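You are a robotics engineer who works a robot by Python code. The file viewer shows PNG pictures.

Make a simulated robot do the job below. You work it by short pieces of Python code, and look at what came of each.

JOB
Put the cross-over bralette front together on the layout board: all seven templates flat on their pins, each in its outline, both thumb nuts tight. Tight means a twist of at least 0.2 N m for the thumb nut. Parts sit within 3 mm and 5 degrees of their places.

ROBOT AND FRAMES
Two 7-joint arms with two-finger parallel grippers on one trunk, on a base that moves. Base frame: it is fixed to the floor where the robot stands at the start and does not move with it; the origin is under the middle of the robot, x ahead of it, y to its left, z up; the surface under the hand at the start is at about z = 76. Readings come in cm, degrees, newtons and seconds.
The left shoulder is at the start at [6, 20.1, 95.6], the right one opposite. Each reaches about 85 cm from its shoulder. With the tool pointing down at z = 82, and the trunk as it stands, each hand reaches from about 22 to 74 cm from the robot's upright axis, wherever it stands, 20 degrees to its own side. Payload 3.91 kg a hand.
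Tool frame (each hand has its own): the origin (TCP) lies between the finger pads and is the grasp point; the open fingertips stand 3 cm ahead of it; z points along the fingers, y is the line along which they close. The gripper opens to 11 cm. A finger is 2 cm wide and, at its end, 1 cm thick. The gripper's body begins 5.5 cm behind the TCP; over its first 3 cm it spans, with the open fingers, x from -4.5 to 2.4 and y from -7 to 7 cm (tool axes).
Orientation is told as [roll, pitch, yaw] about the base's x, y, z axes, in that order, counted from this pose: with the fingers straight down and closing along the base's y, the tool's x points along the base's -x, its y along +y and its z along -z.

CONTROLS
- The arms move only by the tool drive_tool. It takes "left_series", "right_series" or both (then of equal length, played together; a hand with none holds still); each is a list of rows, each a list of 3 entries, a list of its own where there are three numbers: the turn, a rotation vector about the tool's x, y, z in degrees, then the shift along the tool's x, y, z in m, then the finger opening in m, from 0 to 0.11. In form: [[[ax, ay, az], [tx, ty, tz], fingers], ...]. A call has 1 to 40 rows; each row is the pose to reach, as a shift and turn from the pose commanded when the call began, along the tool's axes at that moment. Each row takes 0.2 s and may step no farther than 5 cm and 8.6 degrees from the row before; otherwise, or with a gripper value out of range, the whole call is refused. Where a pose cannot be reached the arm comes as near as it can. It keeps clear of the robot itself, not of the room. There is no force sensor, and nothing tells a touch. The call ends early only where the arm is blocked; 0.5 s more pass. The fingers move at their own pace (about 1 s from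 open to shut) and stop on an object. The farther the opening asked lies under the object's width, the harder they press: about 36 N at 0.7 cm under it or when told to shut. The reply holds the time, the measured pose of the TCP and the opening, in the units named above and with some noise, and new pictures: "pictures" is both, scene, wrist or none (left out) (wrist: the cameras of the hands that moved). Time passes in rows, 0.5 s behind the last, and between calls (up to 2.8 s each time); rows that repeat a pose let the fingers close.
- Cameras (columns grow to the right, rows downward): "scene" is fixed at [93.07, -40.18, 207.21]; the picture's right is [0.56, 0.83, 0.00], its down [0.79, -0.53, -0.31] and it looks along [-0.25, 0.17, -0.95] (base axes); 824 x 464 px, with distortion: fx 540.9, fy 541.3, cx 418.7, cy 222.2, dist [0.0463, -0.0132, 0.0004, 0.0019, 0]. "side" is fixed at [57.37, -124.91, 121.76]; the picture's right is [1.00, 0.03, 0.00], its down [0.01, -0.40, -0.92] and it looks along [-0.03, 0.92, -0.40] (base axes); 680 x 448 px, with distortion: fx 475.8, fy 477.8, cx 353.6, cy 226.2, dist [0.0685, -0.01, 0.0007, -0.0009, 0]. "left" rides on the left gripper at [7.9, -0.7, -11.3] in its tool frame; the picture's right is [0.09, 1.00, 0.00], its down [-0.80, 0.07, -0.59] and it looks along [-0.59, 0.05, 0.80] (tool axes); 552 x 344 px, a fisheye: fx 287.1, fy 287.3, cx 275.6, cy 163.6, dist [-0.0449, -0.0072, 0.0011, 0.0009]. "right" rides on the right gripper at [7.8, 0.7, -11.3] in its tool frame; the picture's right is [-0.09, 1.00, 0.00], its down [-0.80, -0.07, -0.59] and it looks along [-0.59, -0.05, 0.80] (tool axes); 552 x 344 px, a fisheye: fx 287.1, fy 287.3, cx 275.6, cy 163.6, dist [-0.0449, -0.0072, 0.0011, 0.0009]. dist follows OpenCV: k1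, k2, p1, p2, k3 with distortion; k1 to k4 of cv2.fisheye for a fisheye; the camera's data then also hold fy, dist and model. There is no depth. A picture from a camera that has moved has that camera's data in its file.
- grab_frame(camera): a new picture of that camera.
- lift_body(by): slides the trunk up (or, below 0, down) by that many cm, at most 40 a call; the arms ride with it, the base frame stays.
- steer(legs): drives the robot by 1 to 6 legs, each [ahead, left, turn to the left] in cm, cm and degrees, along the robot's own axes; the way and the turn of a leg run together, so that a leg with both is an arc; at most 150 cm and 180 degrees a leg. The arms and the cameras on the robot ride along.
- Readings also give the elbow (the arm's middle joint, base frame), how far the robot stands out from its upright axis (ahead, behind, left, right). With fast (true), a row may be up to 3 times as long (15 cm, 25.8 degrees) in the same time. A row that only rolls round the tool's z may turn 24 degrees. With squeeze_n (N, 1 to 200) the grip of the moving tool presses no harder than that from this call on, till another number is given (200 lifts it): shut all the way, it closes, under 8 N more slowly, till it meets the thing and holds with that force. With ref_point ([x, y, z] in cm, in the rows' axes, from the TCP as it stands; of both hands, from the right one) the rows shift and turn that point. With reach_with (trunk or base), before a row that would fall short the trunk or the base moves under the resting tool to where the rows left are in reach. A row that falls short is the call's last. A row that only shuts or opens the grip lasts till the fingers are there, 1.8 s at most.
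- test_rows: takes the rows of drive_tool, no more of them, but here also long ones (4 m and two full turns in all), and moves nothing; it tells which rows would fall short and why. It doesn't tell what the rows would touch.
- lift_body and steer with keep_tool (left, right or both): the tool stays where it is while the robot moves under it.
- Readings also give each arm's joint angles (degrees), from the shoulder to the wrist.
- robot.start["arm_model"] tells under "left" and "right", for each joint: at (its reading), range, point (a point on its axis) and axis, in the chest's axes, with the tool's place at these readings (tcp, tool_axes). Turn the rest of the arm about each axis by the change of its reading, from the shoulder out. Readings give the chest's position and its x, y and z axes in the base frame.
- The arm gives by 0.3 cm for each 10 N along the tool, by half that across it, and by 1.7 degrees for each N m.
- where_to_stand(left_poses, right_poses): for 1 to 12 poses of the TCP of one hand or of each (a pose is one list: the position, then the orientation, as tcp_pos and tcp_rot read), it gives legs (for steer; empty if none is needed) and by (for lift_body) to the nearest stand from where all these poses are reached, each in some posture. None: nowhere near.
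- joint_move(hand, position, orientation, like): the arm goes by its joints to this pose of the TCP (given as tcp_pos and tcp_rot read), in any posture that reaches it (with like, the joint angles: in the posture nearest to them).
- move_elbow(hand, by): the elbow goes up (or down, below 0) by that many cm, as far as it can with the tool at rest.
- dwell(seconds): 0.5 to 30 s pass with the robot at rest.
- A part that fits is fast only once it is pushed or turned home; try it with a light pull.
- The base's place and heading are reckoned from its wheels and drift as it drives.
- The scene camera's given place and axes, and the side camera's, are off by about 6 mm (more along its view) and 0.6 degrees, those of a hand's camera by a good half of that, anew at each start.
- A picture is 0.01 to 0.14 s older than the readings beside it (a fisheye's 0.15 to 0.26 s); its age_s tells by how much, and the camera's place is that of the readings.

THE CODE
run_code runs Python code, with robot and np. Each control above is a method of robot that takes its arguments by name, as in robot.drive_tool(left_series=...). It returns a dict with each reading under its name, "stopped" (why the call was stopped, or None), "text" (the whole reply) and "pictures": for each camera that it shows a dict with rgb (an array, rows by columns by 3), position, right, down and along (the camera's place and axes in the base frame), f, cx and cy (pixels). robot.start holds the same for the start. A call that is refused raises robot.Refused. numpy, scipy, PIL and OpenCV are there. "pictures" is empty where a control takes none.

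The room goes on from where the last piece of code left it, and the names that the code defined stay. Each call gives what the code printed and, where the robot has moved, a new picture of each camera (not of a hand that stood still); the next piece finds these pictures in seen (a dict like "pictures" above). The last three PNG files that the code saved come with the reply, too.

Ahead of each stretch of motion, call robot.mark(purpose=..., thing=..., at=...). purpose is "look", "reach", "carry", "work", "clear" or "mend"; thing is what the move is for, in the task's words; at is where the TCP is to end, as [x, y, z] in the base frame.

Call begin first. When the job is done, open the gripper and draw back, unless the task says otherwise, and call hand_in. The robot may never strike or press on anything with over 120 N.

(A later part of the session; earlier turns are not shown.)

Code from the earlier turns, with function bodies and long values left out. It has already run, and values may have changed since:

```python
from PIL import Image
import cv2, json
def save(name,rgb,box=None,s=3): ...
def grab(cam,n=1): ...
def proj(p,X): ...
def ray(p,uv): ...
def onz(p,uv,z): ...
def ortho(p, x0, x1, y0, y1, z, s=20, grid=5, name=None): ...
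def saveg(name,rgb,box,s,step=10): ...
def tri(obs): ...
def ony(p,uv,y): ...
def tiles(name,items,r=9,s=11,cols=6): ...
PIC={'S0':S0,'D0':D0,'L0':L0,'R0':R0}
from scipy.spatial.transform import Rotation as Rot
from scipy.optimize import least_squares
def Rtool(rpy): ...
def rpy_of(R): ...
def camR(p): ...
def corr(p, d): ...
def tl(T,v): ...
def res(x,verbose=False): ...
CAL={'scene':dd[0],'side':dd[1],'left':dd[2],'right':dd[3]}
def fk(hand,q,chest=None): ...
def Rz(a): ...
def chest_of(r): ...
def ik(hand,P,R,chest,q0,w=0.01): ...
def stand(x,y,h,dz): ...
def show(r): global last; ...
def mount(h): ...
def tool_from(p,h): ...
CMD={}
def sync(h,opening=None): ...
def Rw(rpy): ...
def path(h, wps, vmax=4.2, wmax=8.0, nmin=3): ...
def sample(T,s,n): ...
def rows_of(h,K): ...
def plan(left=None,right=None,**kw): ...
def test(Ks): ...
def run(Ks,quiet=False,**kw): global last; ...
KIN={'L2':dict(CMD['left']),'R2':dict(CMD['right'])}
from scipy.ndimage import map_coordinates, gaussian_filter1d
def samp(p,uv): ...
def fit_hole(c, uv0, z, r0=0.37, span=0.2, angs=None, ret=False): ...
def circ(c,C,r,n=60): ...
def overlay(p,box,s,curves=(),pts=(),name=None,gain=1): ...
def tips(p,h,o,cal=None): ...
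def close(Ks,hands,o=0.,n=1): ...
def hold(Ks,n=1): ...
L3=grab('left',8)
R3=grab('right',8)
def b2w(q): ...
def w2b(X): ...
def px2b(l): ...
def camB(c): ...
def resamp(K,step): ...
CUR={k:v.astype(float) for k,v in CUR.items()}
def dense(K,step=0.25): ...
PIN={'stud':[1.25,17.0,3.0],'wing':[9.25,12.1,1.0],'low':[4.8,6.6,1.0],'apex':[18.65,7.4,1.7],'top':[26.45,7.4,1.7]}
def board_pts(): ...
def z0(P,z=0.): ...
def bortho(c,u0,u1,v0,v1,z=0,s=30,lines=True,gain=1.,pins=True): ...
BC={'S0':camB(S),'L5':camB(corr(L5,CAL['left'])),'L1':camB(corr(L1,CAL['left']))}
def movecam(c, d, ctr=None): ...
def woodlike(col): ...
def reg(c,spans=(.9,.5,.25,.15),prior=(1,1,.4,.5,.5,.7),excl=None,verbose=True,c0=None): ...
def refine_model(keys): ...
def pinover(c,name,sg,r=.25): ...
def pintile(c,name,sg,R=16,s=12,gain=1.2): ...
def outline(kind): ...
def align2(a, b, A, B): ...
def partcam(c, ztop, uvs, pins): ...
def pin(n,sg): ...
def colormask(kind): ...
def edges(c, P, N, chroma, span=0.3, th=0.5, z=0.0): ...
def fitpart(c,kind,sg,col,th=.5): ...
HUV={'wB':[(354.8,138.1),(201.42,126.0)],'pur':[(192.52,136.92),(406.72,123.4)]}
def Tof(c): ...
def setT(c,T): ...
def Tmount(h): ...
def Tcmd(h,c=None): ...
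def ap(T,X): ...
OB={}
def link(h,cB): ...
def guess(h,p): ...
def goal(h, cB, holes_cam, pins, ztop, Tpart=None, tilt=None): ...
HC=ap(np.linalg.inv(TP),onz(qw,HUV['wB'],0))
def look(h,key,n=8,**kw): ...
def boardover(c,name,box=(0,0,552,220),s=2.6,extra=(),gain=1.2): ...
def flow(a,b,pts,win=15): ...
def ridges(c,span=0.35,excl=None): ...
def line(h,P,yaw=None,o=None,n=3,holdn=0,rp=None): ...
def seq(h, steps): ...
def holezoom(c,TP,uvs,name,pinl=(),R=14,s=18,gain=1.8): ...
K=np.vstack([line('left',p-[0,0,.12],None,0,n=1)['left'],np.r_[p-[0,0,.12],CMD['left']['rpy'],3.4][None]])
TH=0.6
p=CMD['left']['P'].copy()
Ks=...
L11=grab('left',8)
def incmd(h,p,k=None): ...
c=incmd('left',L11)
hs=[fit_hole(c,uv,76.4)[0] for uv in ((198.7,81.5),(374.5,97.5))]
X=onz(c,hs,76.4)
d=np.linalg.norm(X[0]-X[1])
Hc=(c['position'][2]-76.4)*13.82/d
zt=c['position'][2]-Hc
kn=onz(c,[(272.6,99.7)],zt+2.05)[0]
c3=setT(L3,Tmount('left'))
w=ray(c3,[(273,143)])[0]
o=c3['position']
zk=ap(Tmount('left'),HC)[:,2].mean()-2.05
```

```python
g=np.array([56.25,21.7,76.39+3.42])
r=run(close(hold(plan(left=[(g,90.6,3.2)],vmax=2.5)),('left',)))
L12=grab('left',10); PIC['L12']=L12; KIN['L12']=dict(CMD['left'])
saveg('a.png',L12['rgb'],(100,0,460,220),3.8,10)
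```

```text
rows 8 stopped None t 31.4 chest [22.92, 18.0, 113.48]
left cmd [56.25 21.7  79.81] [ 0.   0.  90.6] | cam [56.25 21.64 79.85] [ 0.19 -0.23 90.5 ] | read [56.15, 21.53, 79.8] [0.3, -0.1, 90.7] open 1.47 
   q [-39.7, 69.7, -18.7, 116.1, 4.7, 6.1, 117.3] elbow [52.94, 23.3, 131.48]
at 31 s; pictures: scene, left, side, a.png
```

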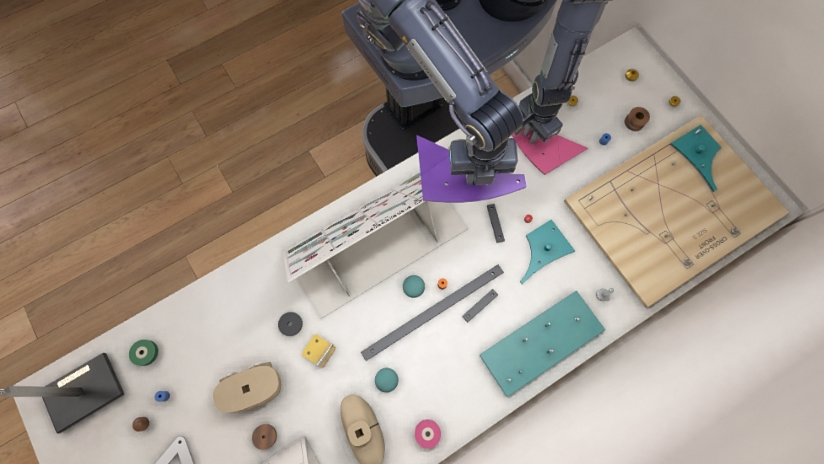

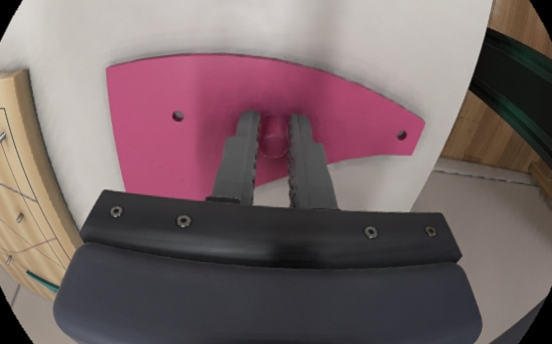

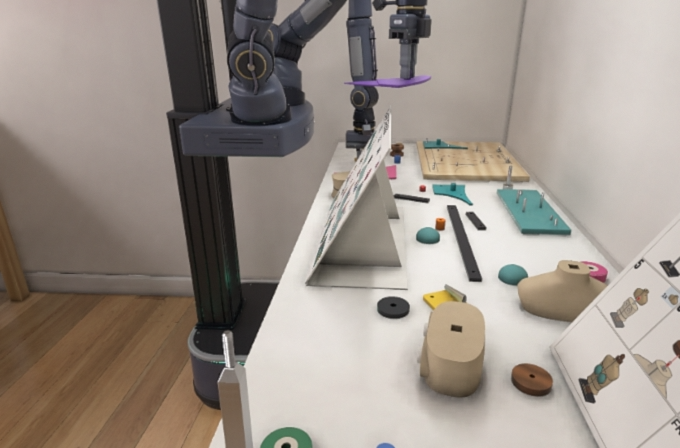

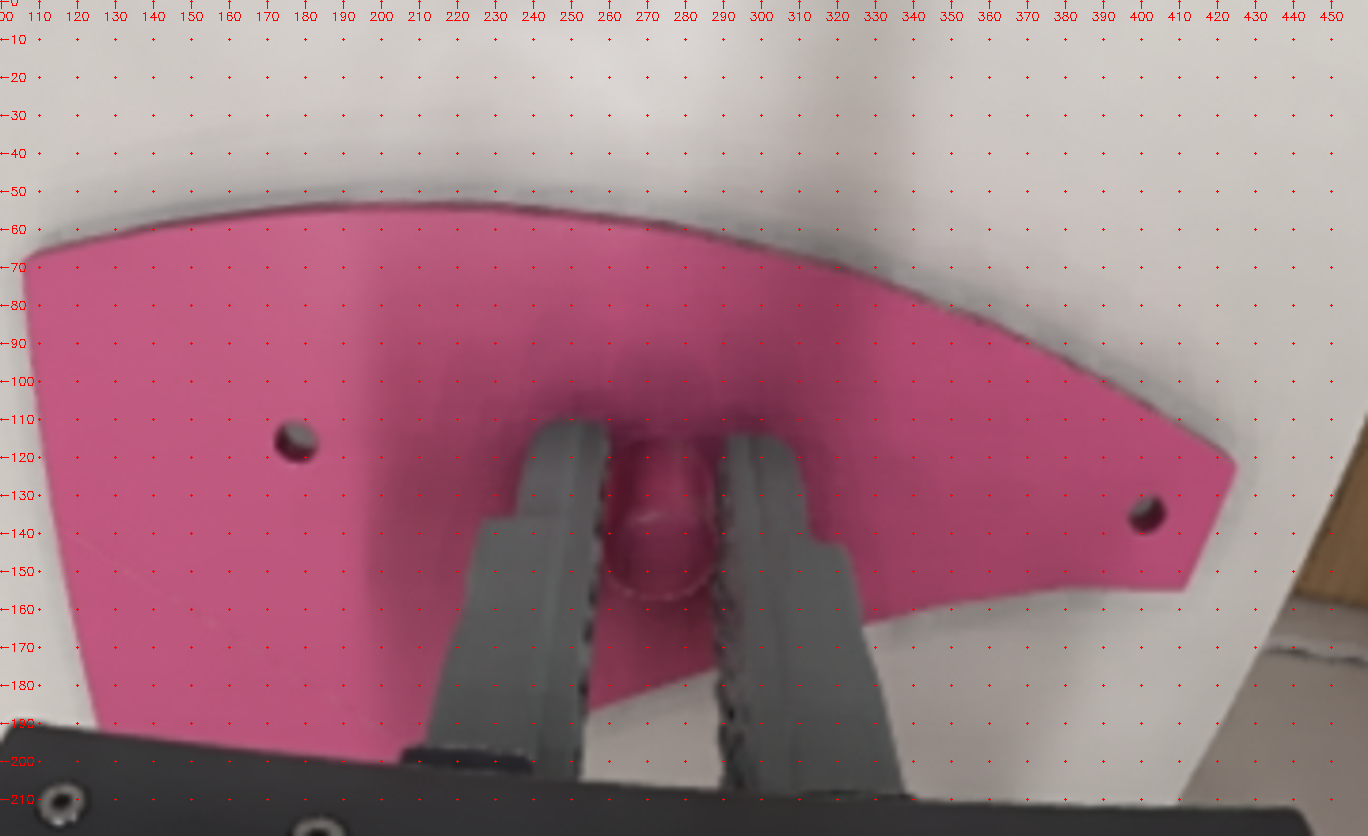

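```python
p=CMD['left']['P'].copy()
Ks=plan(left=[(p+[.2,.2,4],89,0),((60,27,92),35,0),((61,36,99),-35,0),((61,41.9,102),-96,0)],wmax=8.3)
print(len(Ks['left'])); test(Ks)
robot.mark(purpose='carry',thing='pink cup template',at=[61,41.9,102])
r=run(Ks)
robot.mark(purpose='carry',thing='purple cup template',at=[88.1,32.7,81.7])
if not r['stopped']:
    b0=np.array(r['robot x, y, heading']); r=robot.steer(legs=[[9.5,2.0,4.3]]); show(r); b1=np.array(r['robot x, y, heading'])
    def ride(b0,b1):
        for h in CMD:
            P_=CMD[h]['P']; CMD[h]['P']=Rz(b1[2]-b0[2])@(P_-[b0[0],b0[1],0])+[b1[0],b1[1],0]; CMD[h]['rpy']=CMD[h]['rpy']+[0,0,b1[2]-b0[2]]
    ride(b0,b1); print(CMD)
```

```text
27
test: left hand would fall short: row 25, 26, 27 (row 25: joint 6, 7 at its end (1 is at the shoulder); short by 0.1 cm and 22.0 degrees; another posture of the arm reaches the last pose; with reach_with the robot looks for a place from which the rows are in reach)
rows 27 stopped None t 37.9 chest [22.9, 18.0, 113.62]
left cmd [ 61.   41.9 102. ] [  0.   0. -96.] | cam [ 60.93  41.68 102.04] [ -0.34  -0.08 -95.88] | read [60.99, 41.79, 102.11] [-0.2, 0.0, -95.9] open 1.47 
   q [16.3, 18.7, 18.5, 118.0, -34.5, 50.5, -70.5] elbow [39.14, 51.85, 142.67]
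stopped None | time 39.4 | left_tcp_pos [68.45, 47.13, 102.18] | left_tcp_rot [-0.4, 0.0, -91.5] | left_opening 1.47 | left_joint angles [16.3, 18.9, 18.5, 117.7, -34.5, 50.6, -70.6] | left_elbow [45.91, 55.84, 142.42] | right_tcp_pos [77.77, -2.01, 111.98] | right_tcp_rot [0.0, 0.2, -27.6] | right_opening 1.47 | right_joint angles [-10.7, 16.3, -10.9, 98.0, -18.4, 67.3, 39.3] | right_elbow [49.66, -7.74, 144.73] | robot x, y, heading [31.9, 20.5, 4.2] | chest position [32.28, 20.55, 113.62] | stands out [49.1, 28.7, 41.1, 35.8] | 
{'left': {'P': array([ 68.31046925,  47.67049005, 102.        ]), 'rpy': array([  0. ,   0. , -91.5]), 'o': np.float64(0.0)}, 'right': {'P': array([ 77.65206   ,  -1.457465  , 112.14044979]), 'rpy': array([  0.        ,   0.        , -27.49511544]), 'o': np.float64(0.0)}}
at 39 s; pictures: scene, right, left, side
```

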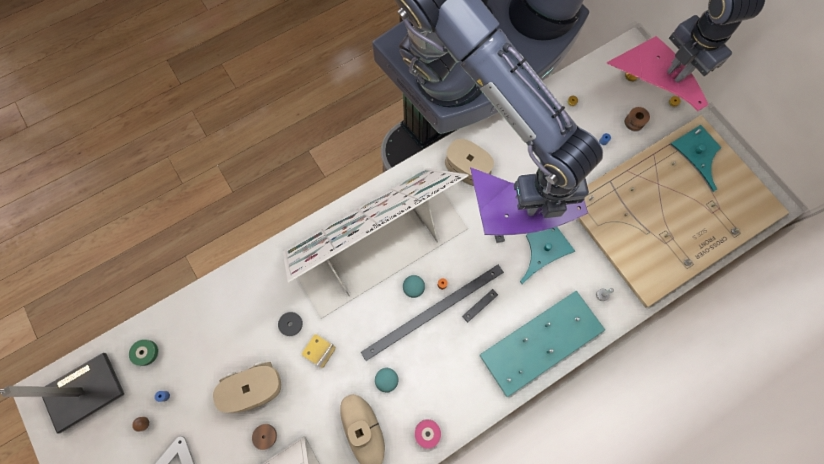

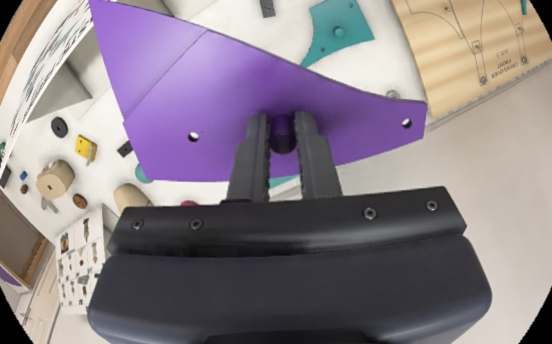

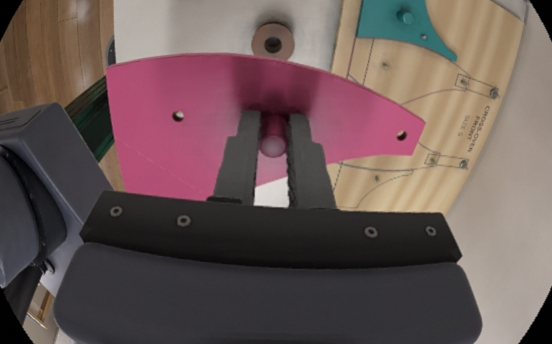

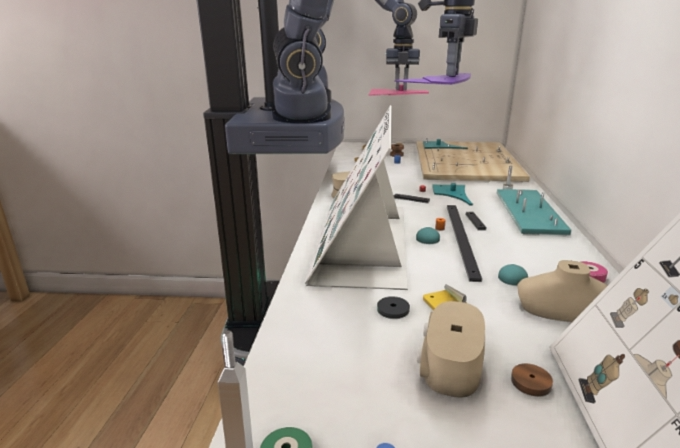

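```python
def look0(h,key,n=8,shift=(0,0,0),**kw):
    p=grab(h,n); PIC[key]=p; KIN[key]=dict(CMD[h]); c=movecam(camB(corr(p,CAL[h])),np.r_[shift,0,0,0.])
    BC[key]=reg(c,**{'spans':(.8,.5,.25,.15),'prior':(.6,.6,.3,.2,.2,.5),**kw}); link(h,BC[key]); return BC[key]
cl=look0('left','L13'); cr=look0('right','R7')
boardover(cl,'a.png',(280,0,552,220),5)
def inlap(P,sg):
    # the overlapping corner of a cup: beyond the other cup's inner edge
    K=CUR['inner'][::-1]; vi=np.interp(P[:,0],K[:,0],K[:,1]); return P[:,1]*sg<-vi+.35
def fitpart(c,kind,sg,col,th=TH,prior=(.5,.5,.3,.2,.2,1,.03,.04),ymax=195):
    P,N,I=outline(kind); P=P*[1,sg];N=N*[1,sg]; x=np.zeros(8)
    if kind=='cup': k=~inlap(P,sg); P,N,I=P[k],N[k],I[k]
    for sp in (.3,.2,.2):
        M=edges(movecam(c,x[:6]),P,N,colormask(col),sp,th); i=M[:,0].astype(int); w=ray(c,M[:,1:3])
        def f(x):
            ww=w@Rot.from_rotvec(np.radians(x[3:6])).as_matrix().T; o=c['position']+x[:3]; z=M[:,3]*(1+x[7]/th); X=o+ww*((z-o[2])/ww[:,2])[:,None]
            return np.r_[(((X[:,:2]-P[i])*N[i]).sum(1)-x[6])/.04,x/np.array(prior)]
        s=least_squares(f,x,loss='soft_l1'); x=s.x
    e=s.fun[:-8]*.04; print('n',len(M),'x',x.round(3),'rms',e.std().round(3),'by seg',[(int(j),round(float(e[I[i]==j].mean()),3)) for j in np.unique(I[i])])
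    return movecam(c,x[:6])
cupP=lambda sg:(pin('low',sg),pin('apex',sg))
c=setT(R3,Tcmd('right',KIN['R3'])@Tmount('right'))
q,ratio=partcam(c,76.35,HUV['pur'],cupP(-1)); print(ratio,q['position']); qp=fitpart(q,'cup',-1,'purple'); print(onz(qp,HUV['pur'],0).round(3))
c=setT(L12,Tcmd('left',KIN['L12'])@Tmount('left'))
HUV['pink']=[tuple(fit_hole(c,uv,76.4)[0]) for uv in ((177.7,116),(401.5,135))]
q,ratio=partcam(c,76.4,HUV['pink'],cupP(1)); print(ratio,q['position']); qk=fitpart(q,'cup',1,'pink'); print(onz(qk,HUV['pink'],0).round(3))
print(HUV,[fit_hole(setT(cl,Tof(qk)),uv,0)[0].round(2) for uv in HUV['pink']],[fit_hole(setT(cr,Tof(qp)),uv,0)[0].round(2) for uv in HUV['pur']])
Image.fromarray(np.hstack([bortho(qk,-1,21,-6,12,s=38),bortho(qp,-1,21,-12,6,s=38)])).save('b.png')
```

```text
n 389 d [-0.237 -0.255 -0.064  0.02  -0.369 -0.145] sd [0.065 0.067 0.071 0.084 0.108 0.051] rms 0.031
left tool in board [-9.83  6.71 24.2 ] [ -0.1   -0.17 -89.21] | board origin [77.86 40.58 77.8 ] heading -2.29
n 267 d [-0.76   0.061  0.165  0.152 -0.506 -0.179] sd [0.156 0.102 0.221 0.19  0.162 0.06 ] rms 0.029
right tool in board [  0.97 -41.75  34.4 ] [  0.22  -0.19 -25.36] | board origin [78.24 40.29 77.74] heading -2.13
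1.0057379312948098 [11.27666955  1.60570867 15.09443097]
n 133 x [-0.062  0.058  0.062  0.022 -0.182  0.073 -0.02  -0.007] rms 0.018 by seg [(0, -0.0), (1, -0.001), (2, 0.003), (3, 0.001), (4, -0.001)]
[[ 4.79  -6.608  0.   ]
 [18.568 -7.344  0.   ]]
0.9956967974504607 [ 9.44417381 14.6421597  14.62424848]
n 131 x [ 0.097 -0.03  -0.118 -0.13   0.115 -0.013 -0.016 -0.023] rms 0.018 by seg [(0, 0.0), (1, -0.003), (2, 0.015), (3, 0.003), (4, -0.001)]
[[ 4.836  6.626  0.   ]
 [18.591  7.366  0.   ]]
{'wB': [(354.8, 138.1), (201.42, 126.0)], 'pur': [(192.52, 136.92), (406.72, 123.4)], 'pink': [(np.float64(177.5073779836628), np.float64(115.82572042279901)), (np.float64(401.48446254854457), np.float64(135.05625004330665))]} [array([177.49, 115.91]), array([401.28, 135.38])] [array([192.75, 136.88]), array([406.78, 123.27])]
at 39 s; pictures: a.png, b.png
```

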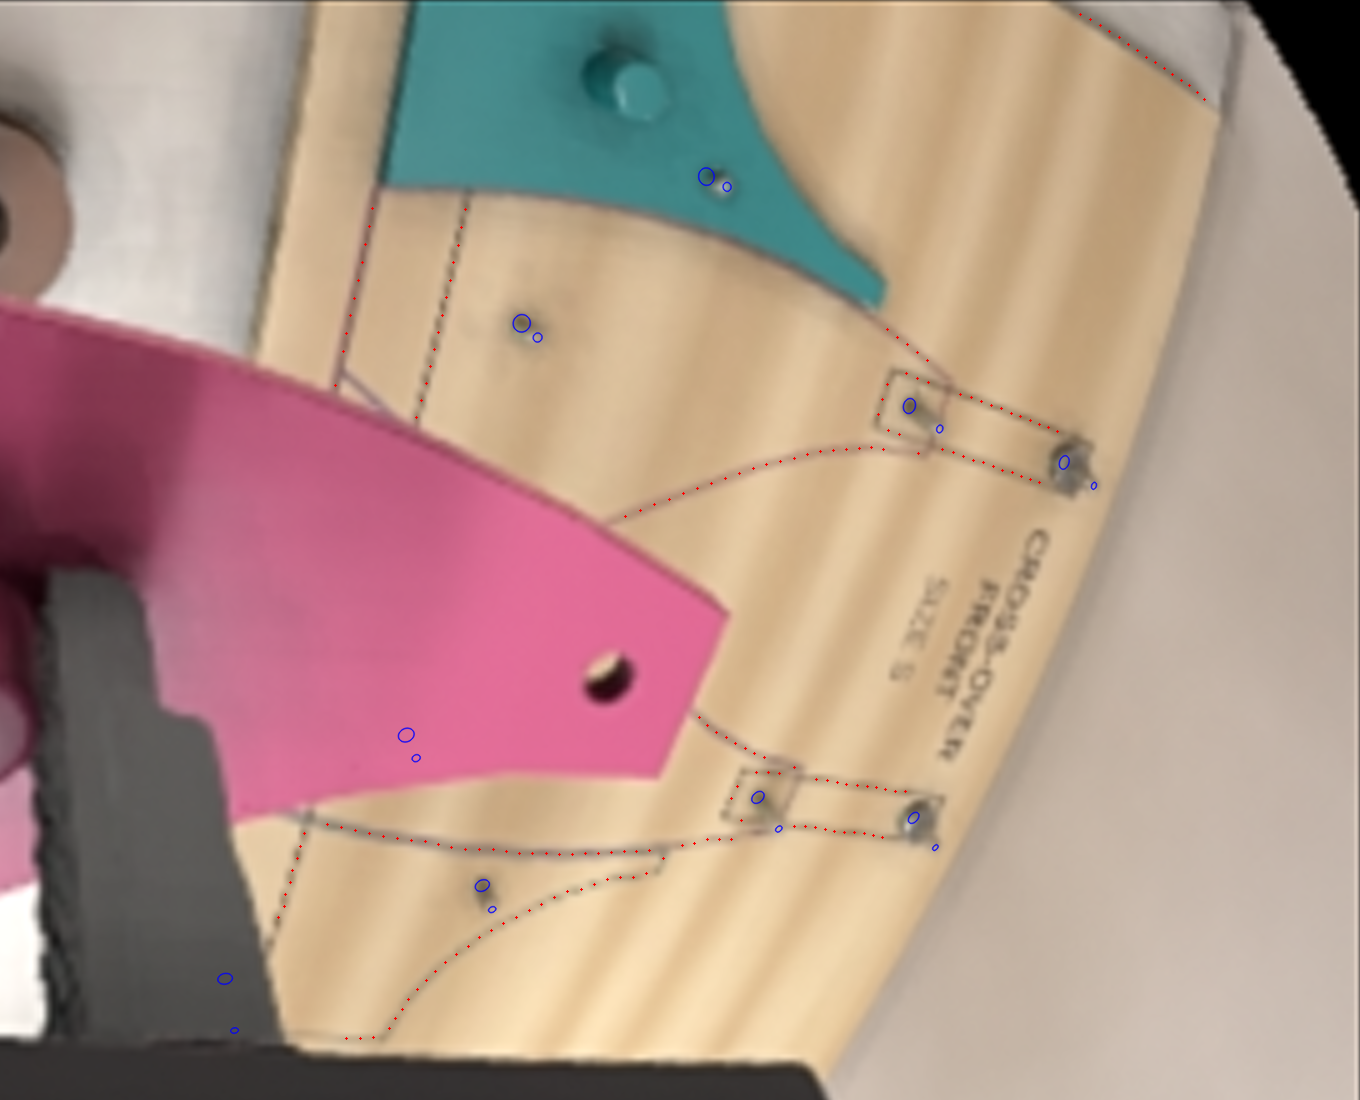

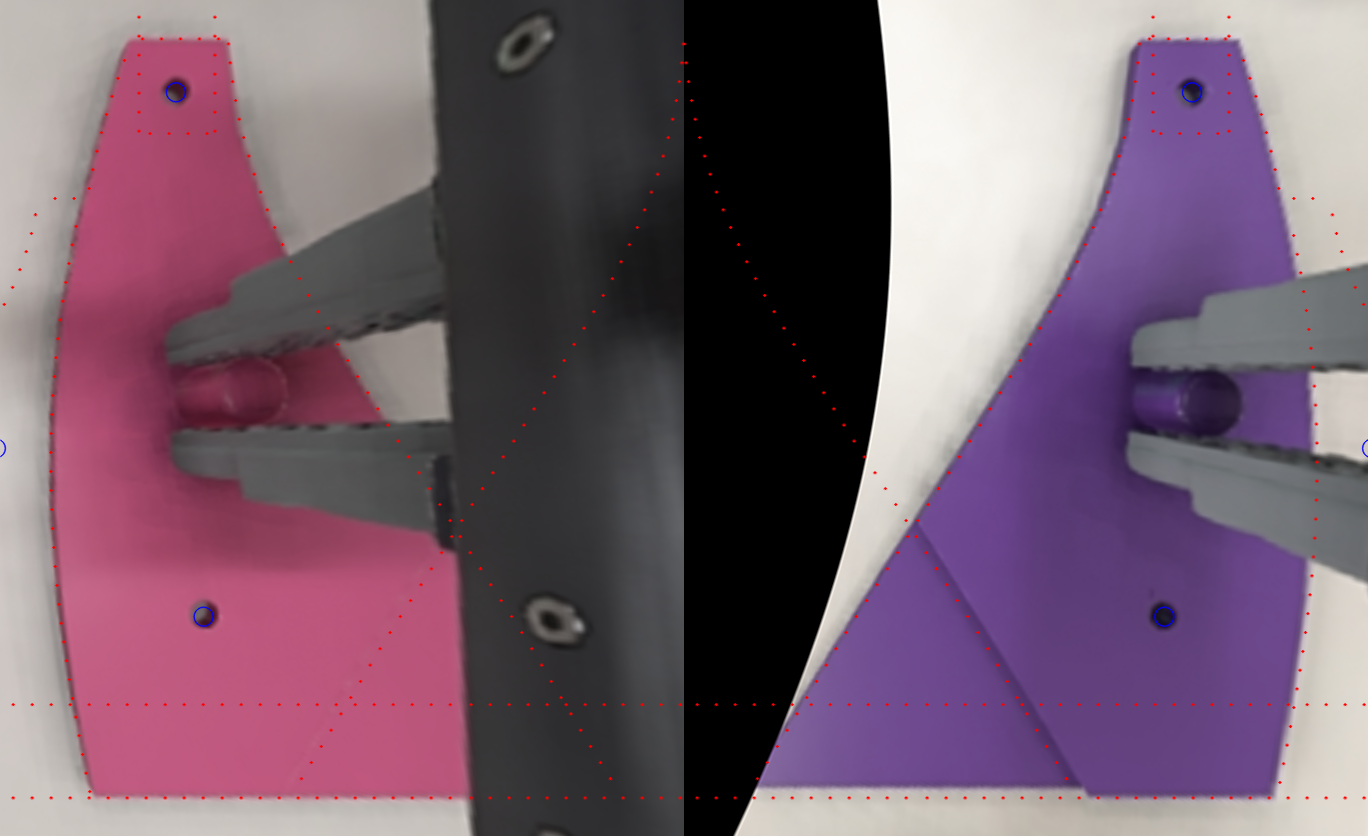

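```python
PIN.update(low=[4.8,6.62,1.25],apex=[18.58,7.35,1.9],top=[26.4,7.35,1.9])
PART={'pur':(Tof(qp),ap(np.linalg.inv(Tof(qp)),onz(qp,HUV['pur'],0))),'pink':(Tof(qk),ap(np.linalg.inv(Tof(qk)),onz(qk,HUV['pink'],0)))}
TP,HC=PART['pur']; pins=cupP(-1)
G,yaw=goal('right',BC['R7'],HC,pins,3.2,TP); print(G,yaw)
def test(Ks):
    r=robot.test_rows(**{h+'_series':rows_of(h,K) for h,K in Ks.items()}); print('test:',r['text']); return 'every row is in reach' in r['text']
Ks=hold(plan(right=[((85.5,21,99),-75,0),((G[0]-.2,G[1]-1.5,G[2]+3),yaw+1.5,0),(G,yaw,0)]))
robot.mark(purpose='carry',thing='purple cup template',at=[float(v) for v in G-[0,0,2.6]])
if test(Ks):
    r=run(Ks)
    c=look('right','R8',n=10)
    print([fit_hole(setT(c,TP),uv,0)[0].round(2) for uv in HUV['pur']])
    G,yaw=goal('right',c,HC,pins,2.7,TP); print(G-CMD['right']['P'],yaw-CMD['right']['rpy'][2])
    boardover(c,'a.png')
```

```text
right tool in board [  0.97 -41.75  34.4 ] [  0.22  -0.19 -25.36] | board origin [78.24 40.29 77.74] heading -2.13
holes [[-0.99, -47.009, 30.843], [5.024, -34.591, 30.853]] off [[-5.79, -40.389], [-13.556, -27.241]] ratio 1.0001 turn -67.19
part normal [-0.22  0.06]
[88.40727842 33.52683978 84.4922774 ] -94.68574844006103
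test: every row is in reach
rows 16 stopped None t 43.4 chest [32.24, 20.46, 113.65]
right cmd [88.41 33.53 84.49] [  0.     0.   -94.69] | cam [88.45 32.79 84.28] [ -0.37  -0.1  -94.69] | read [88.5, 33.01, 84.1] [-0.3, -0.1, -94.7] open 1.47 
   q [-32.0, 85.3, -17.6, 49.0, 0.4, 56.1, 127.6] elbow [66.6, 18.83, 122.39]
n 129 d [ 0.652  0.118 -0.002  0.812  0.593  0.17 ] sd [0.136 0.043 0.057 0.188 0.205 0.184] rms 0.013
[array([192.74, 137.16]), array([406.73, 123.59])]
right tool in board [10.97 -6.1   6.65] [ -0.63   0.79 -92.39] | board origin [77.69 40.07 77.85] heading -2.3
holes [[5.307, -6.294, 3.164], [19.086, -6.982, 2.968]] off [[0.507, 0.326], [0.506, 0.368]] ratio 1.0002 turn -0.18
part normal [ 0.78 -0.79]
[-0.51845376 -0.32267056 -0.36627398] -0.176461185675862
at 43 s; pictures: scene, right, side, a.png
```

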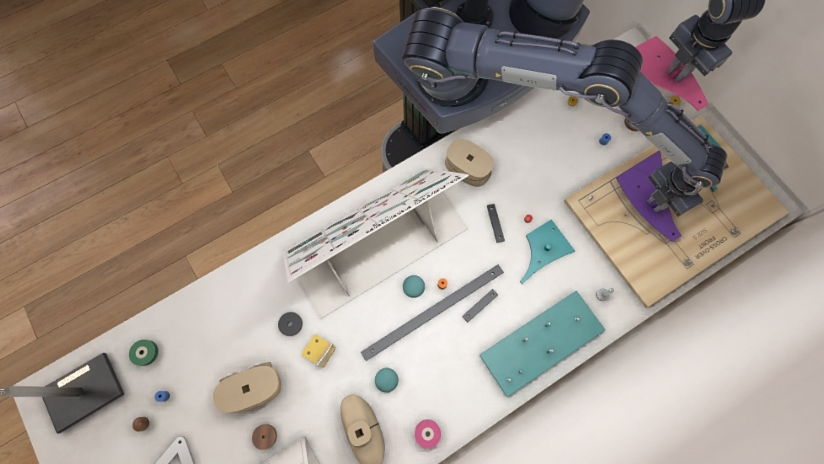

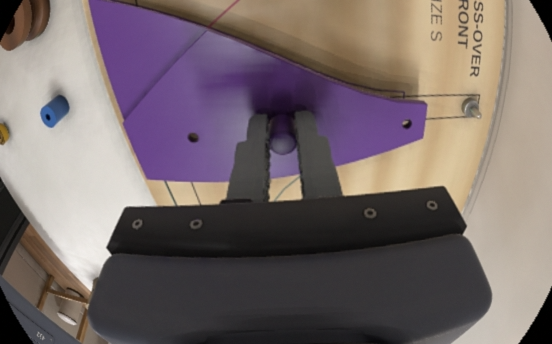

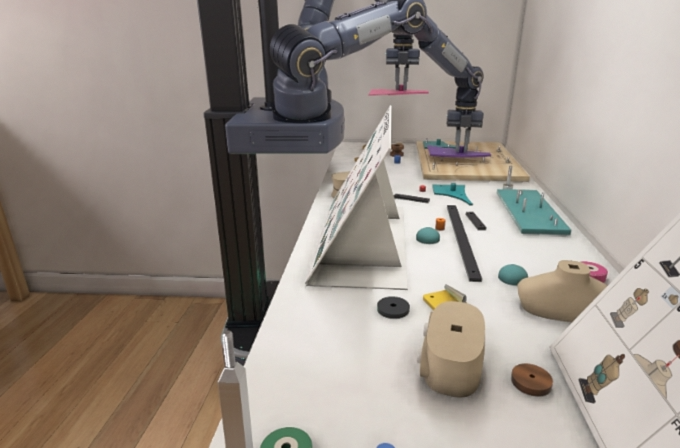

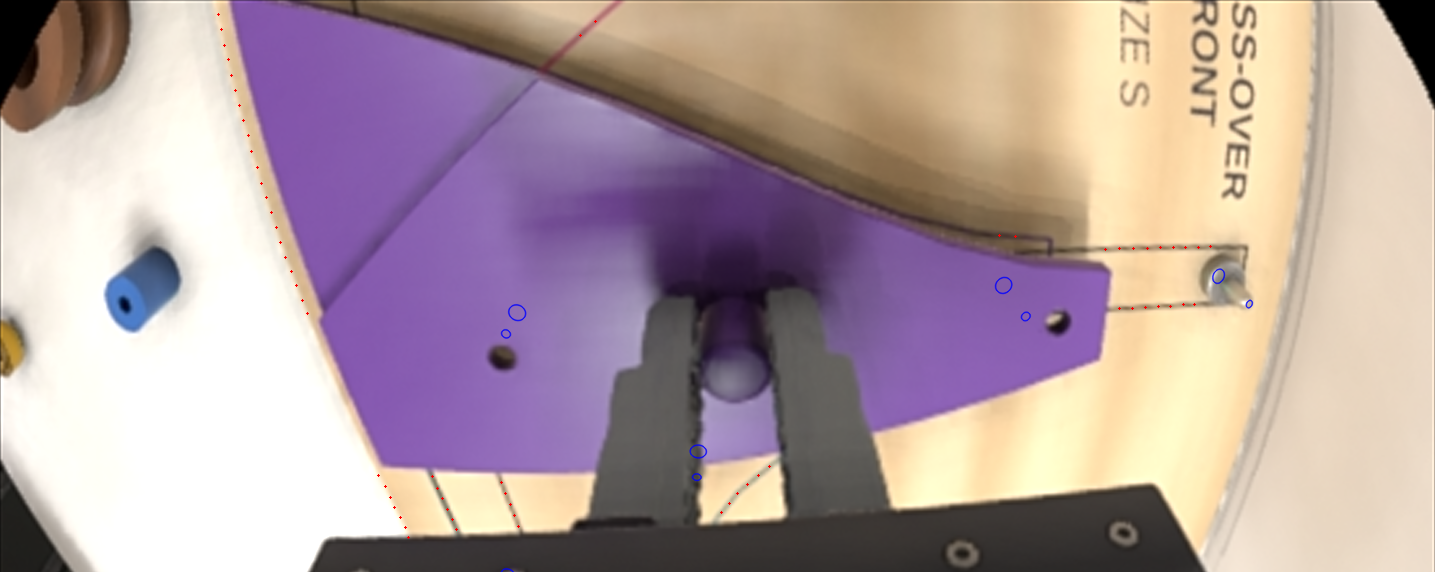

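```python
def woodlike(col):
    r,g,b=col[...,0],col[...,1],col[...,2]
    return (r>50)&((r>g*1.04)|(r>238))&(g>b*1.07)&(r<g*1.42)&(g<b*1.9)
def rawortho(c,u0,u1,v0,v1,s=20,z=0):
    H=int(round((u1-u0)*s));W=int(round((v1-v0)*s)); us=u1-(np.arange(H)+.5)/s; vs=v1-(np.arange(W)+.5)/s
    X=np.stack([np.repeat(us[:,None],W,1),np.repeat(vs[None],H,0),np.full((H,W),z)],-1); uv=proj(c,X).astype(np.float32)
    im=cv2.remap(c['f32'].astype(np.float32),uv[...,0],uv[...,1],cv2.INTER_CUBIC); h,w=c['rgb'].shape[:2]
    ok=(uv[...,0]>2)&(uv[...,0]<w-3)&(uv[...,1]>1.5)&(uv[...,1]<h-3)
    return im,ok,uv
def ink(c,box=(20.5,28.5,-5.8,5.8)):
    im,ok,uv=rawortho(c,*box); g=im[...,2]+im[...,1]
    bg=cv2.GaussianBlur(cv2.morphologyEx(g,cv2.MORPH_CLOSE,np.ones((19,19),np.uint8)),(0,0),4); d=np.clip(1-g/np.maximum(bg,1),0,1)
    wood=cv2.blur(woodlike(im).astype(np.float32),(21,21))>.45
    res_=1/20/np.sqrt(np.abs(np.gradient(uv[...,0],axis=0)*np.gradient(uv[...,1],axis=1)-np.gradient(uv[...,0],axis=1)*np.gradient(uv[...,1],axis=0))+1e-9)
    return d.astype(np.float32),ok&wood&(bg>150),res_
acc=0;wt=0;V=[]
for k in ('L6','L7','L8','L9','L10','L13'):
    d,ok,rs=ink(BC[k]); w=ok/rs**3; acc=acc+d*w; wt=wt+w; V.append(d*ok)
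TEXT=(acc/np.maximum(wt,1e-6)).astype(np.float32)
d,ok,rs=ink(BC['R8']); V+=[TEXT,d*ok]
Image.fromarray(np.uint8(255-np.clip(np.vstack([np.hstack(V[:4]),np.hstack(V[4:])])*400,0,255))).resize((1392,480)).save('a.png')
def textpts(c):
    d,ok,rs=ink(c); out=[]; d=cv2.GaussianBlur(d,(0,0),1.5); T=cv2.GaussianBlur(TEXT,(0,0),1.5)
    for u,vs in ((26.5,np.arange(-4,4.1,1.6)),(24.9,(-1.6,0,1.6)),(22.5,(-1.4,1.2))):
        for v in vs:
            y=int(round((28.5-u)*20)); x=int(round((5.8-v)*20)); a,b,m=15,17,8
            if not ok[y-a-2:y+a+2,x-b-2:x+b+2].all(): continue
            sc=cv2.matchTemplate(d[y-a-m:y+a+m,x-b-m:x+b+m],T[y-a:y+a,x-b:x+b],cv2.TM_CCOEFF_NORMED); j,i=np.unravel_index(sc.argmax(),sc.shape)
            if sc.max()<.75 or min(i,j)<1 or max(i,j)>2*m-1: continue
            pk=lambda a_,b_,c_:.5*(a_-c_)/(a_-2*b_+c_)
            dy=j-m+pk(*sc[j-1:j+2,i]); dx=i-m+pk(*sc[j,i-1:i+2])
            out.append((u,v,*proj(c,[u-dy/20,v-dx/20,0])))
    return np.array(out).reshape(-1,4)
for k in ('L6','L7','L9','L13','R8','S0'):
    t=textpts(BC[k]); print(k,len(t),(onz(BC[k],t[:,2:],0)[:,:2]-t[:,:2]).mean(0).round(3) if len(t) else '')
S3=grab('scene',12); L14=grab('left',8)
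cs=setT(S3,Tof(BC['S0'])); Image.fromarray(np.hstack([bortho(cs,-2,23,-13,6,z=3.07,s=36),bortho(setT(L14,Tof(BC['L13'])),-2,23,-13,6,z=3.07,s=36)])).save('b.png')
```

```text
L6 9 [ 0.007 -0.001]
L7 9 [0.004 0.001]
L9 4 [ 0.001 -0.004]
L13 11 [-0.021  0.018]
R8 6 [0.026 0.013]
S0 11 [-0.031  0.026]
at 43 s; pictures: a.png, b.png
```

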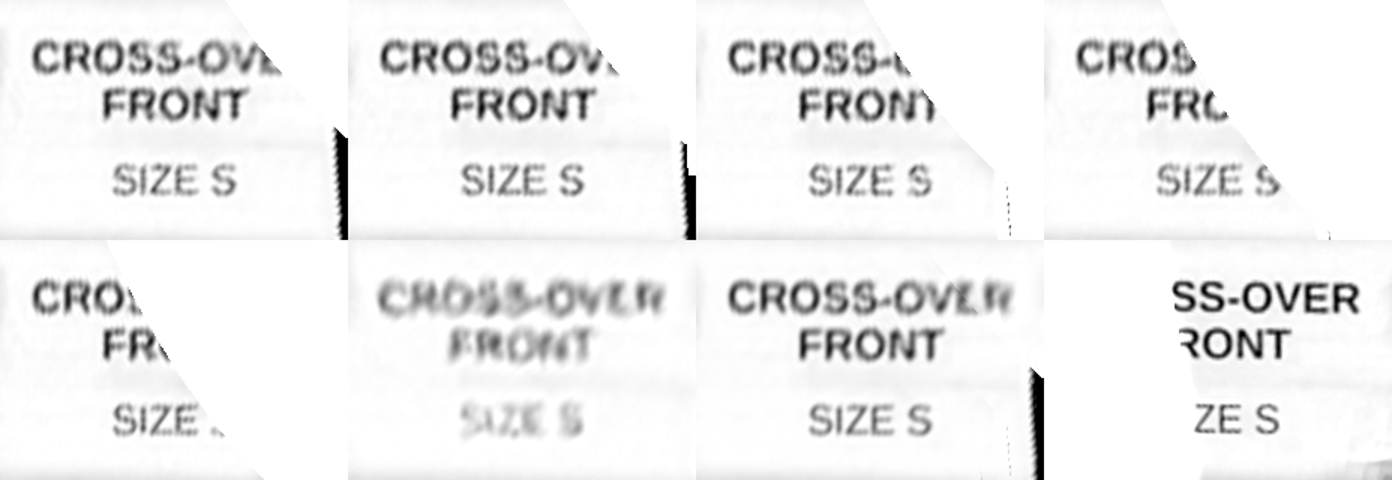

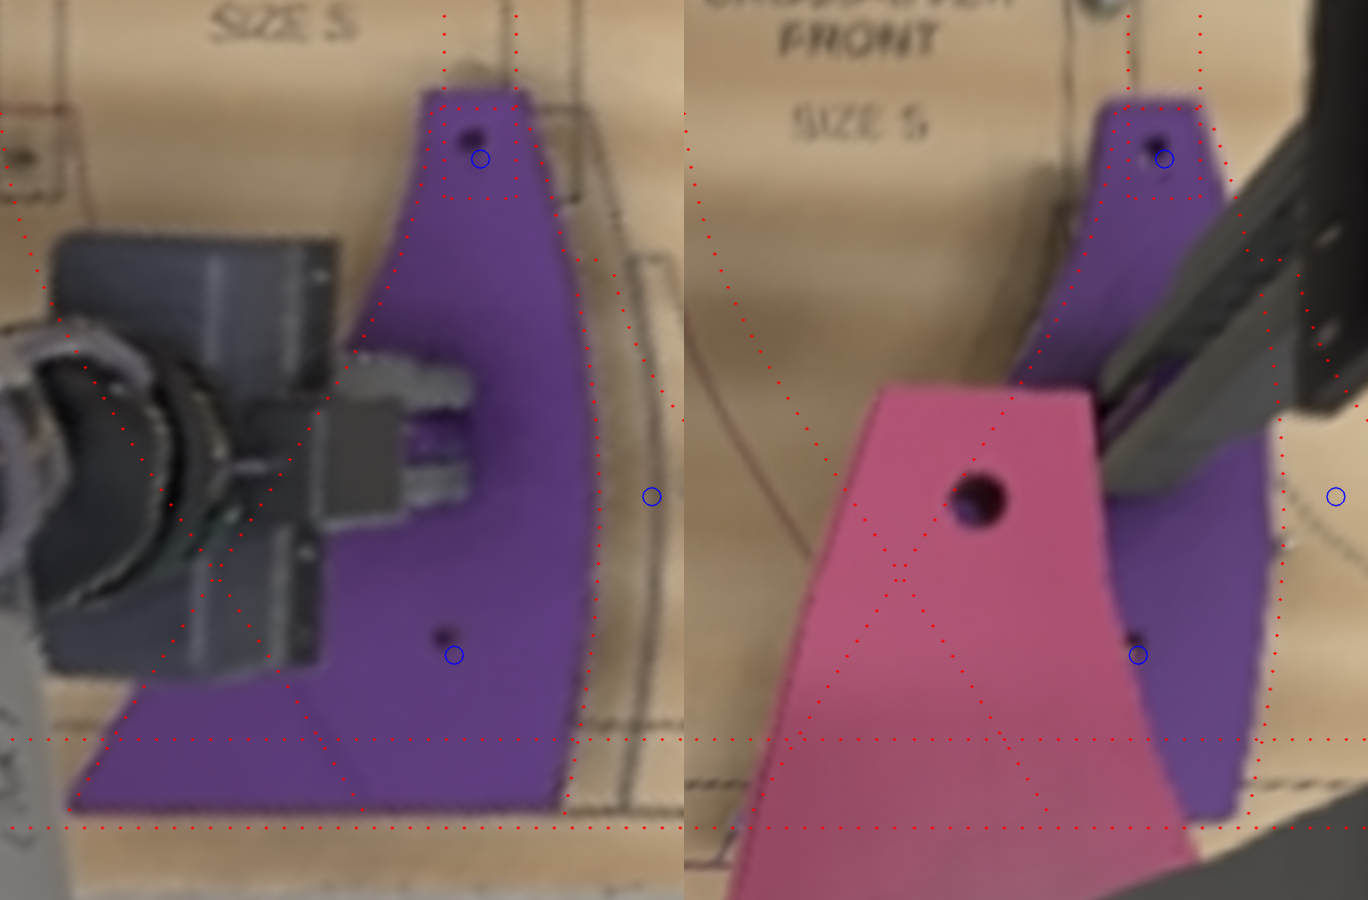

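```python
def reg(c,spans=(.9,.5,.25,.15),prior=(1,1,.4,.5,.5,.7),excl=None,verbose=True,extra=None):
    P,N,ID=board_pts(); d=np.zeros(6); prior=np.array(prior,float)
    for sp in spans:
        cc=movecam(c,d); M=ridges(cc,sp,excl); i=M[:,0].astype(int); w=ray(c,M[:,1:3])
        Tx=textpts(cc) if sp<=.5 else np.zeros((0,4)); wt_=ray(c,Tx[:,2:]) if len(Tx) else np.zeros((0,3))
        E=extra(cc,sp) if extra else None   # rows: x,y,z,nx,ny,u,v,sigma
        we=ray(c,E[:,5:7]) if E is not None and len(E) else None
        def f(d):
            Rm=Rot.from_rotvec(np.radians(d[3:6])).as_matrix(); o=c['position']+d[:3]
            def hit(w,z=0): ww=w@Rm.T; return (o+ww*((z-o[2])/ww[:,2])[:,None])[:,:2]
            r=[((hit(w)-P[i])*N[i]).sum(1)/M[:,3]/1.5,((hit(wt_)-Tx[:,:2])/.035).ravel()]
            if we is not None: r.append(((hit(we,E[:,2])-E[:,:2])*E[:,3:5]).sum(1)/E[:,7])
            return np.concatenate(r)
        def g(d):
            e=f(d); rho=2*(np.sqrt(1+e*e)-1) if sp>.3 else np.log1p(e*e)
            return np.r_[np.sign(e)*np.sqrt(rho),d/prior]
        s=least_squares(g,d); d=s.x
    cov=np.linalg.inv(s.jac.T@s.jac); e=f(d)[:len(M)]*M[:,3]*1.5
    if verbose: print('n',len(M),len(Tx),0 if we is None else len(we),'d',d.round(3),'sd',np.sqrt(np.diag(cov)).round(3),'rms',(1.48*np.median(np.abs(e))).round(3))
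    q=movecam(c,d); q['M']=M; q['cov']=cov; q['E']=E; return q
def guess(h,p):
    # tilt from the readings, place and heading from the command
    k=dict(CMD[h]); a=rpy_of(tool_from(p,h)[1]); b=last[h+'_tcp_rot']; k['rpy']=np.array([(a[0]+b[0])/2,(a[1]+b[1])/2,k['rpy'][2]])
    return setT(p,np.linalg.inv(OB[h])@Tcmd(h,k)@Tmount(h))
def look(h,key,n=8,**kw):
    p=grab(h,n); PIC[key]=p; KIN[key]=dict(CMD[h]); BC[key]=reg(guess(h,p),**{'spans':(.5,.25,.15),'prior':(.4,.4,.3,.17,.17,.5),**kw}); return BC[key]
c=look('right','R8',n=10)
G,yaw=goal('right',c,HC,pins,2.75,TP); print(G-CMD['right']['P'],yaw-CMD['right']['rpy'][2])
boardover(c,'a.png')
```

```text
n 130 6 0 d [-0.038 -0.098  0.064  0.6    0.099  0.101] sd [0.054 0.031 0.018 0.089 0.099 0.073] rms 0.028
right tool in board [10.92 -6.08  6.63] [ -0.46   0.5  -92.29] | board origin [77.75 40.06 77.86] heading -2.4
holes [[5.274, -6.3, 3.131], [19.054, -6.965, 2.977]] off [[0.474, 0.32], [0.474, 0.385]] ratio 1.0002 turn -0.27
part normal [ 0.62 -0.49]
[-0.48555603 -0.3267086  -0.3037302 ] -0.27125144703818194
at 43 s; pictures: a.png
```

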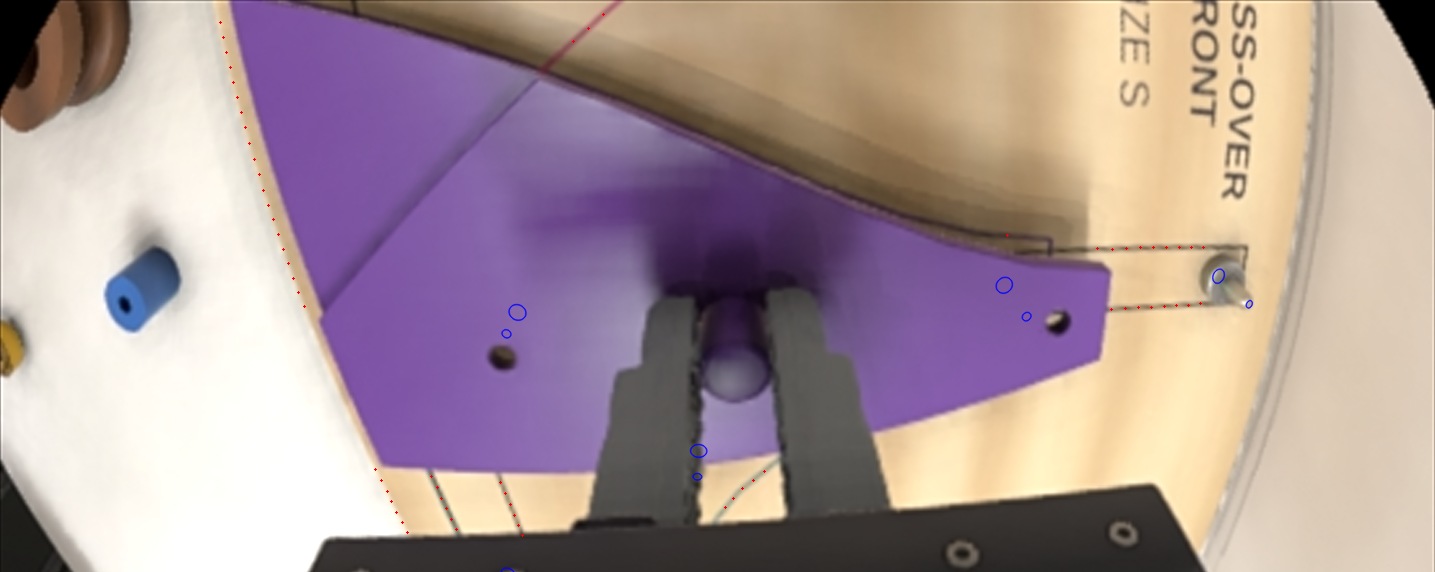

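```python
g=G.copy(); g[2]=CMD['right']['P'][2]-0.2; g[1]+=0.02
r=run(line('right',g,yaw,n=3,holdn=0))
def scenecheck(kind,sg,col,z,n=10,th=TH):
    cs=setT(grab('scene',n),Tof(BC['S0'])); P,N,I=outline(kind); P=P*[1,sg];N=N*[1,sg]
    if kind=='cup': k=~inlap(P,sg); P,N=P[k],N[k]
    face=((cs['position'][:2]-P)*N).sum(1)>0; zz=np.where(face,z-th,z); t=np.linspace(-1,1,61)*.9; x=np.zeros(3); ctr=P.mean(0)
    for it in range(3):
        Pm=(P-ctr)@Rz(x[2])[:2,:2].T+ctr+x[:2]
        X=np.concatenate([Pm[:,None]+N[:,None]*t[None,:,None],np.repeat(zz[:,None,None],61,1)],-1); C=samp(cs,proj(cs,X)); rows=[]
        for i in range(len(P)):
            ch=colormask(col)(C[i]); g_=C[i].mean(1)
            if ch[:8].mean()<.12 or not woodlike(C[i,-10:]).all() or g_[-10:].mean()<95: continue
            dist=C[i,:,1] if col!='teal' else C[i,:,0]; dg=np.maximum(np.gradient(gaussian_filter1d(dist,1)),0); k=np.argmax(dg)
            if k<10 or k>50: continue
            w=np.maximum(dg[k-10:k+11]-.4*dg[k],0); rows.append((i,w@t[k-10:k+11]/w.sum()))
        rows=np.array(rows); i=rows[:,0].astype(int); Q=P[i]-ctr
        A=np.c_[N[i],np.radians(Q[:,0]*N[i,1]-Q[:,1]*N[i,0]),np.ones(len(i))]
        s=least_squares(lambda d:(A@d-rows[:,1])/.04,np.zeros(4),loss='soft_l1'); x+=s.x[:3]
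    pp=np.array(cupP(sg) if kind=='cup' else (pin('stud',sg),pin('wing',sg)))
    print('scene: n',len(i),'holes off',((pp-ctr)@Rz(x[2])[:2,:2].T+ctr+x[:2]-pp).round(3).tolist(),'turn',x[2].round(2),'grow',s.x[3].round(3)); return cs
c=look('right','R9',n=10)
G,yaw=goal('right',c,HC,pins,2.75,TP); print(G-CMD['right']['P'],yaw-CMD['right']['rpy'][2])
cs=scenecheck('cup',-1,'purple',ap(Tof(c),HC)[:,2].mean())
boardover(c,'a.png')
```

```text
rows 3 stopped None t 44.2 chest [32.24, 20.46, 113.65]
right cmd [87.92 33.22 84.29] [  0.     0.   -94.96] | cam [87.91 32.51 84.15] [ -0.32  -0.14 -95.17] | read [88.11, 32.63, 84.15] [-0.4, -0.1, -95.2] open 1.47 
   q [-32.5, 84.4, -17.8, 51.5, 0.5, 54.7, 128.2] elbow [66.43, 18.63, 122.96]
n 103 5 0 d [ 0.296 -0.001  0.118  0.184  0.048  0.054] sd [0.052 0.047 0.031 0.134 0.098 0.078] rms 0.015
right tool in board [10.75 -6.37  6.52] [ -0.42   0.06 -92.5 ] | board origin [77.46 40.05 77.77] heading -2.45
holes [[5.096, -6.597, 3.023], [18.874, -7.315, 2.879]] off [[0.296, 0.023], [0.294, 0.035]] ratio 1.0002 turn -0.05
part normal [ 0.6  -0.06]
[-0.29499451 -0.01536323 -0.20108963] -0.049095077929834474
scene: n 113 holes off [[0.063, -0.07], [0.06, -0.136]] turn -0.28 grow -0.025
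at 44 s; pictures: scene, right, side, a.png
```

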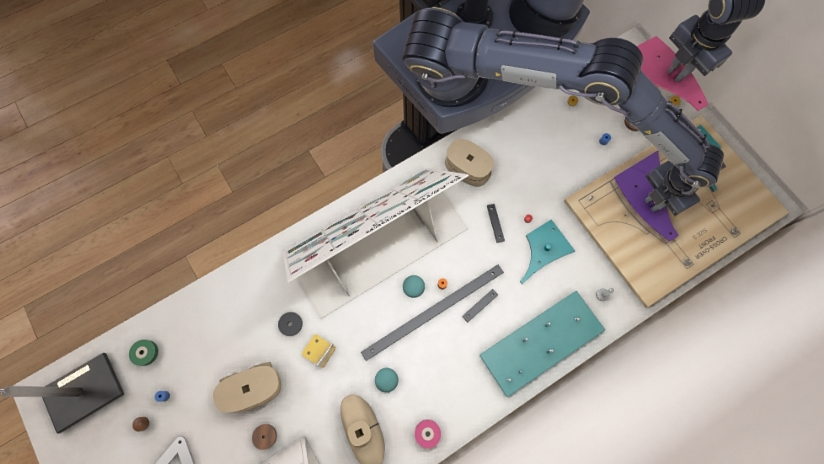

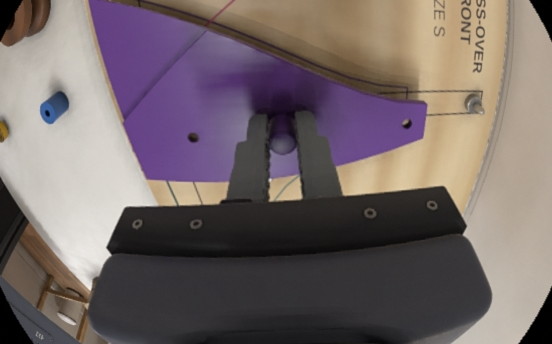

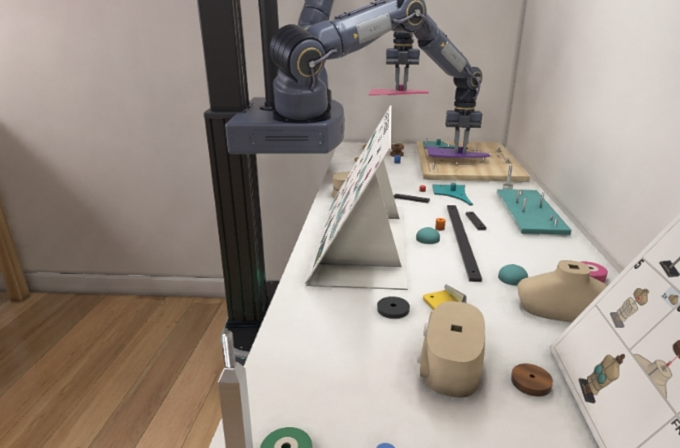

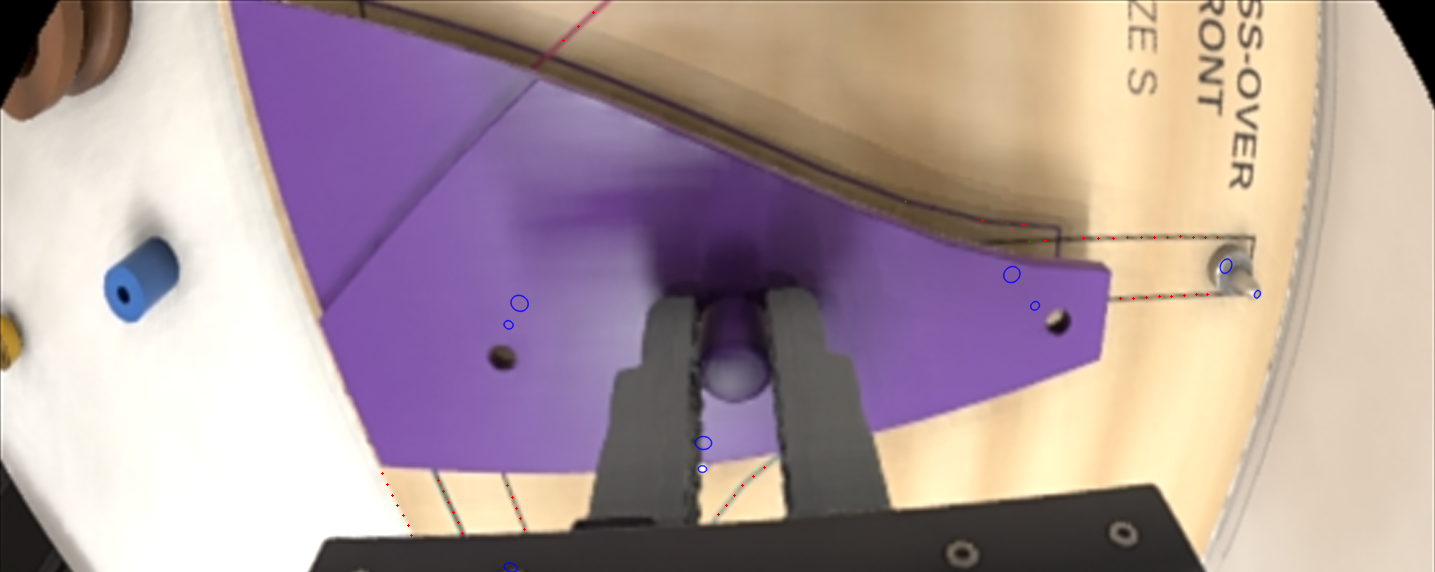

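```python
old=PIC['R9']; c=look('right','R9',n=10)
print(flow(old,c,[(470,103),(477,55),(438,25),(48,112),(5,128)]))
G,yaw=goal('right',c,HC,pins,2.75,TP); print(G-CMD['right']['P'],yaw-CMD['right']['rpy'][2])
cs=scenecheck('cup',-1,'purple',ap(Tof(c),HC)[:,2].mean())
Image.fromarray(np.hstack([bortho(cs,-2,23,-13,6,z=2.95,s=36),bortho(c,-2,23,-13,6,z=2.95,s=36)])).save('b.png')
```

```text
n 103 5 0 d [ 0.013 -0.039  0.026  0.189  0.056 -0.003] sd [0.052 0.047 0.031 0.134 0.098 0.078] rms 0.015
[[0.03, -0.03], [0.0, 0.0], [0.01, -0.0], [0.01, -0.01], [-0.05, -0.03]]
right tool in board [10.75 -6.37  6.52] [ -0.43   0.07 -92.51] | board origin [77.46 40.05 77.77] heading -2.45
holes [[5.097, -6.597, 3.024], [18.875, -7.316, 2.878]] off [[0.297, 0.023], [0.295, 0.034]] ratio 1.0002 turn -0.05
part normal [ 0.61 -0.06]
[-0.29629756 -0.01513676 -0.20116989] -0.0461197166395948
scene: n 113 holes off [[0.063, -0.067], [0.059, -0.137]] turn -0.29 grow -0.024
at 44 s; pictures: b.png
```

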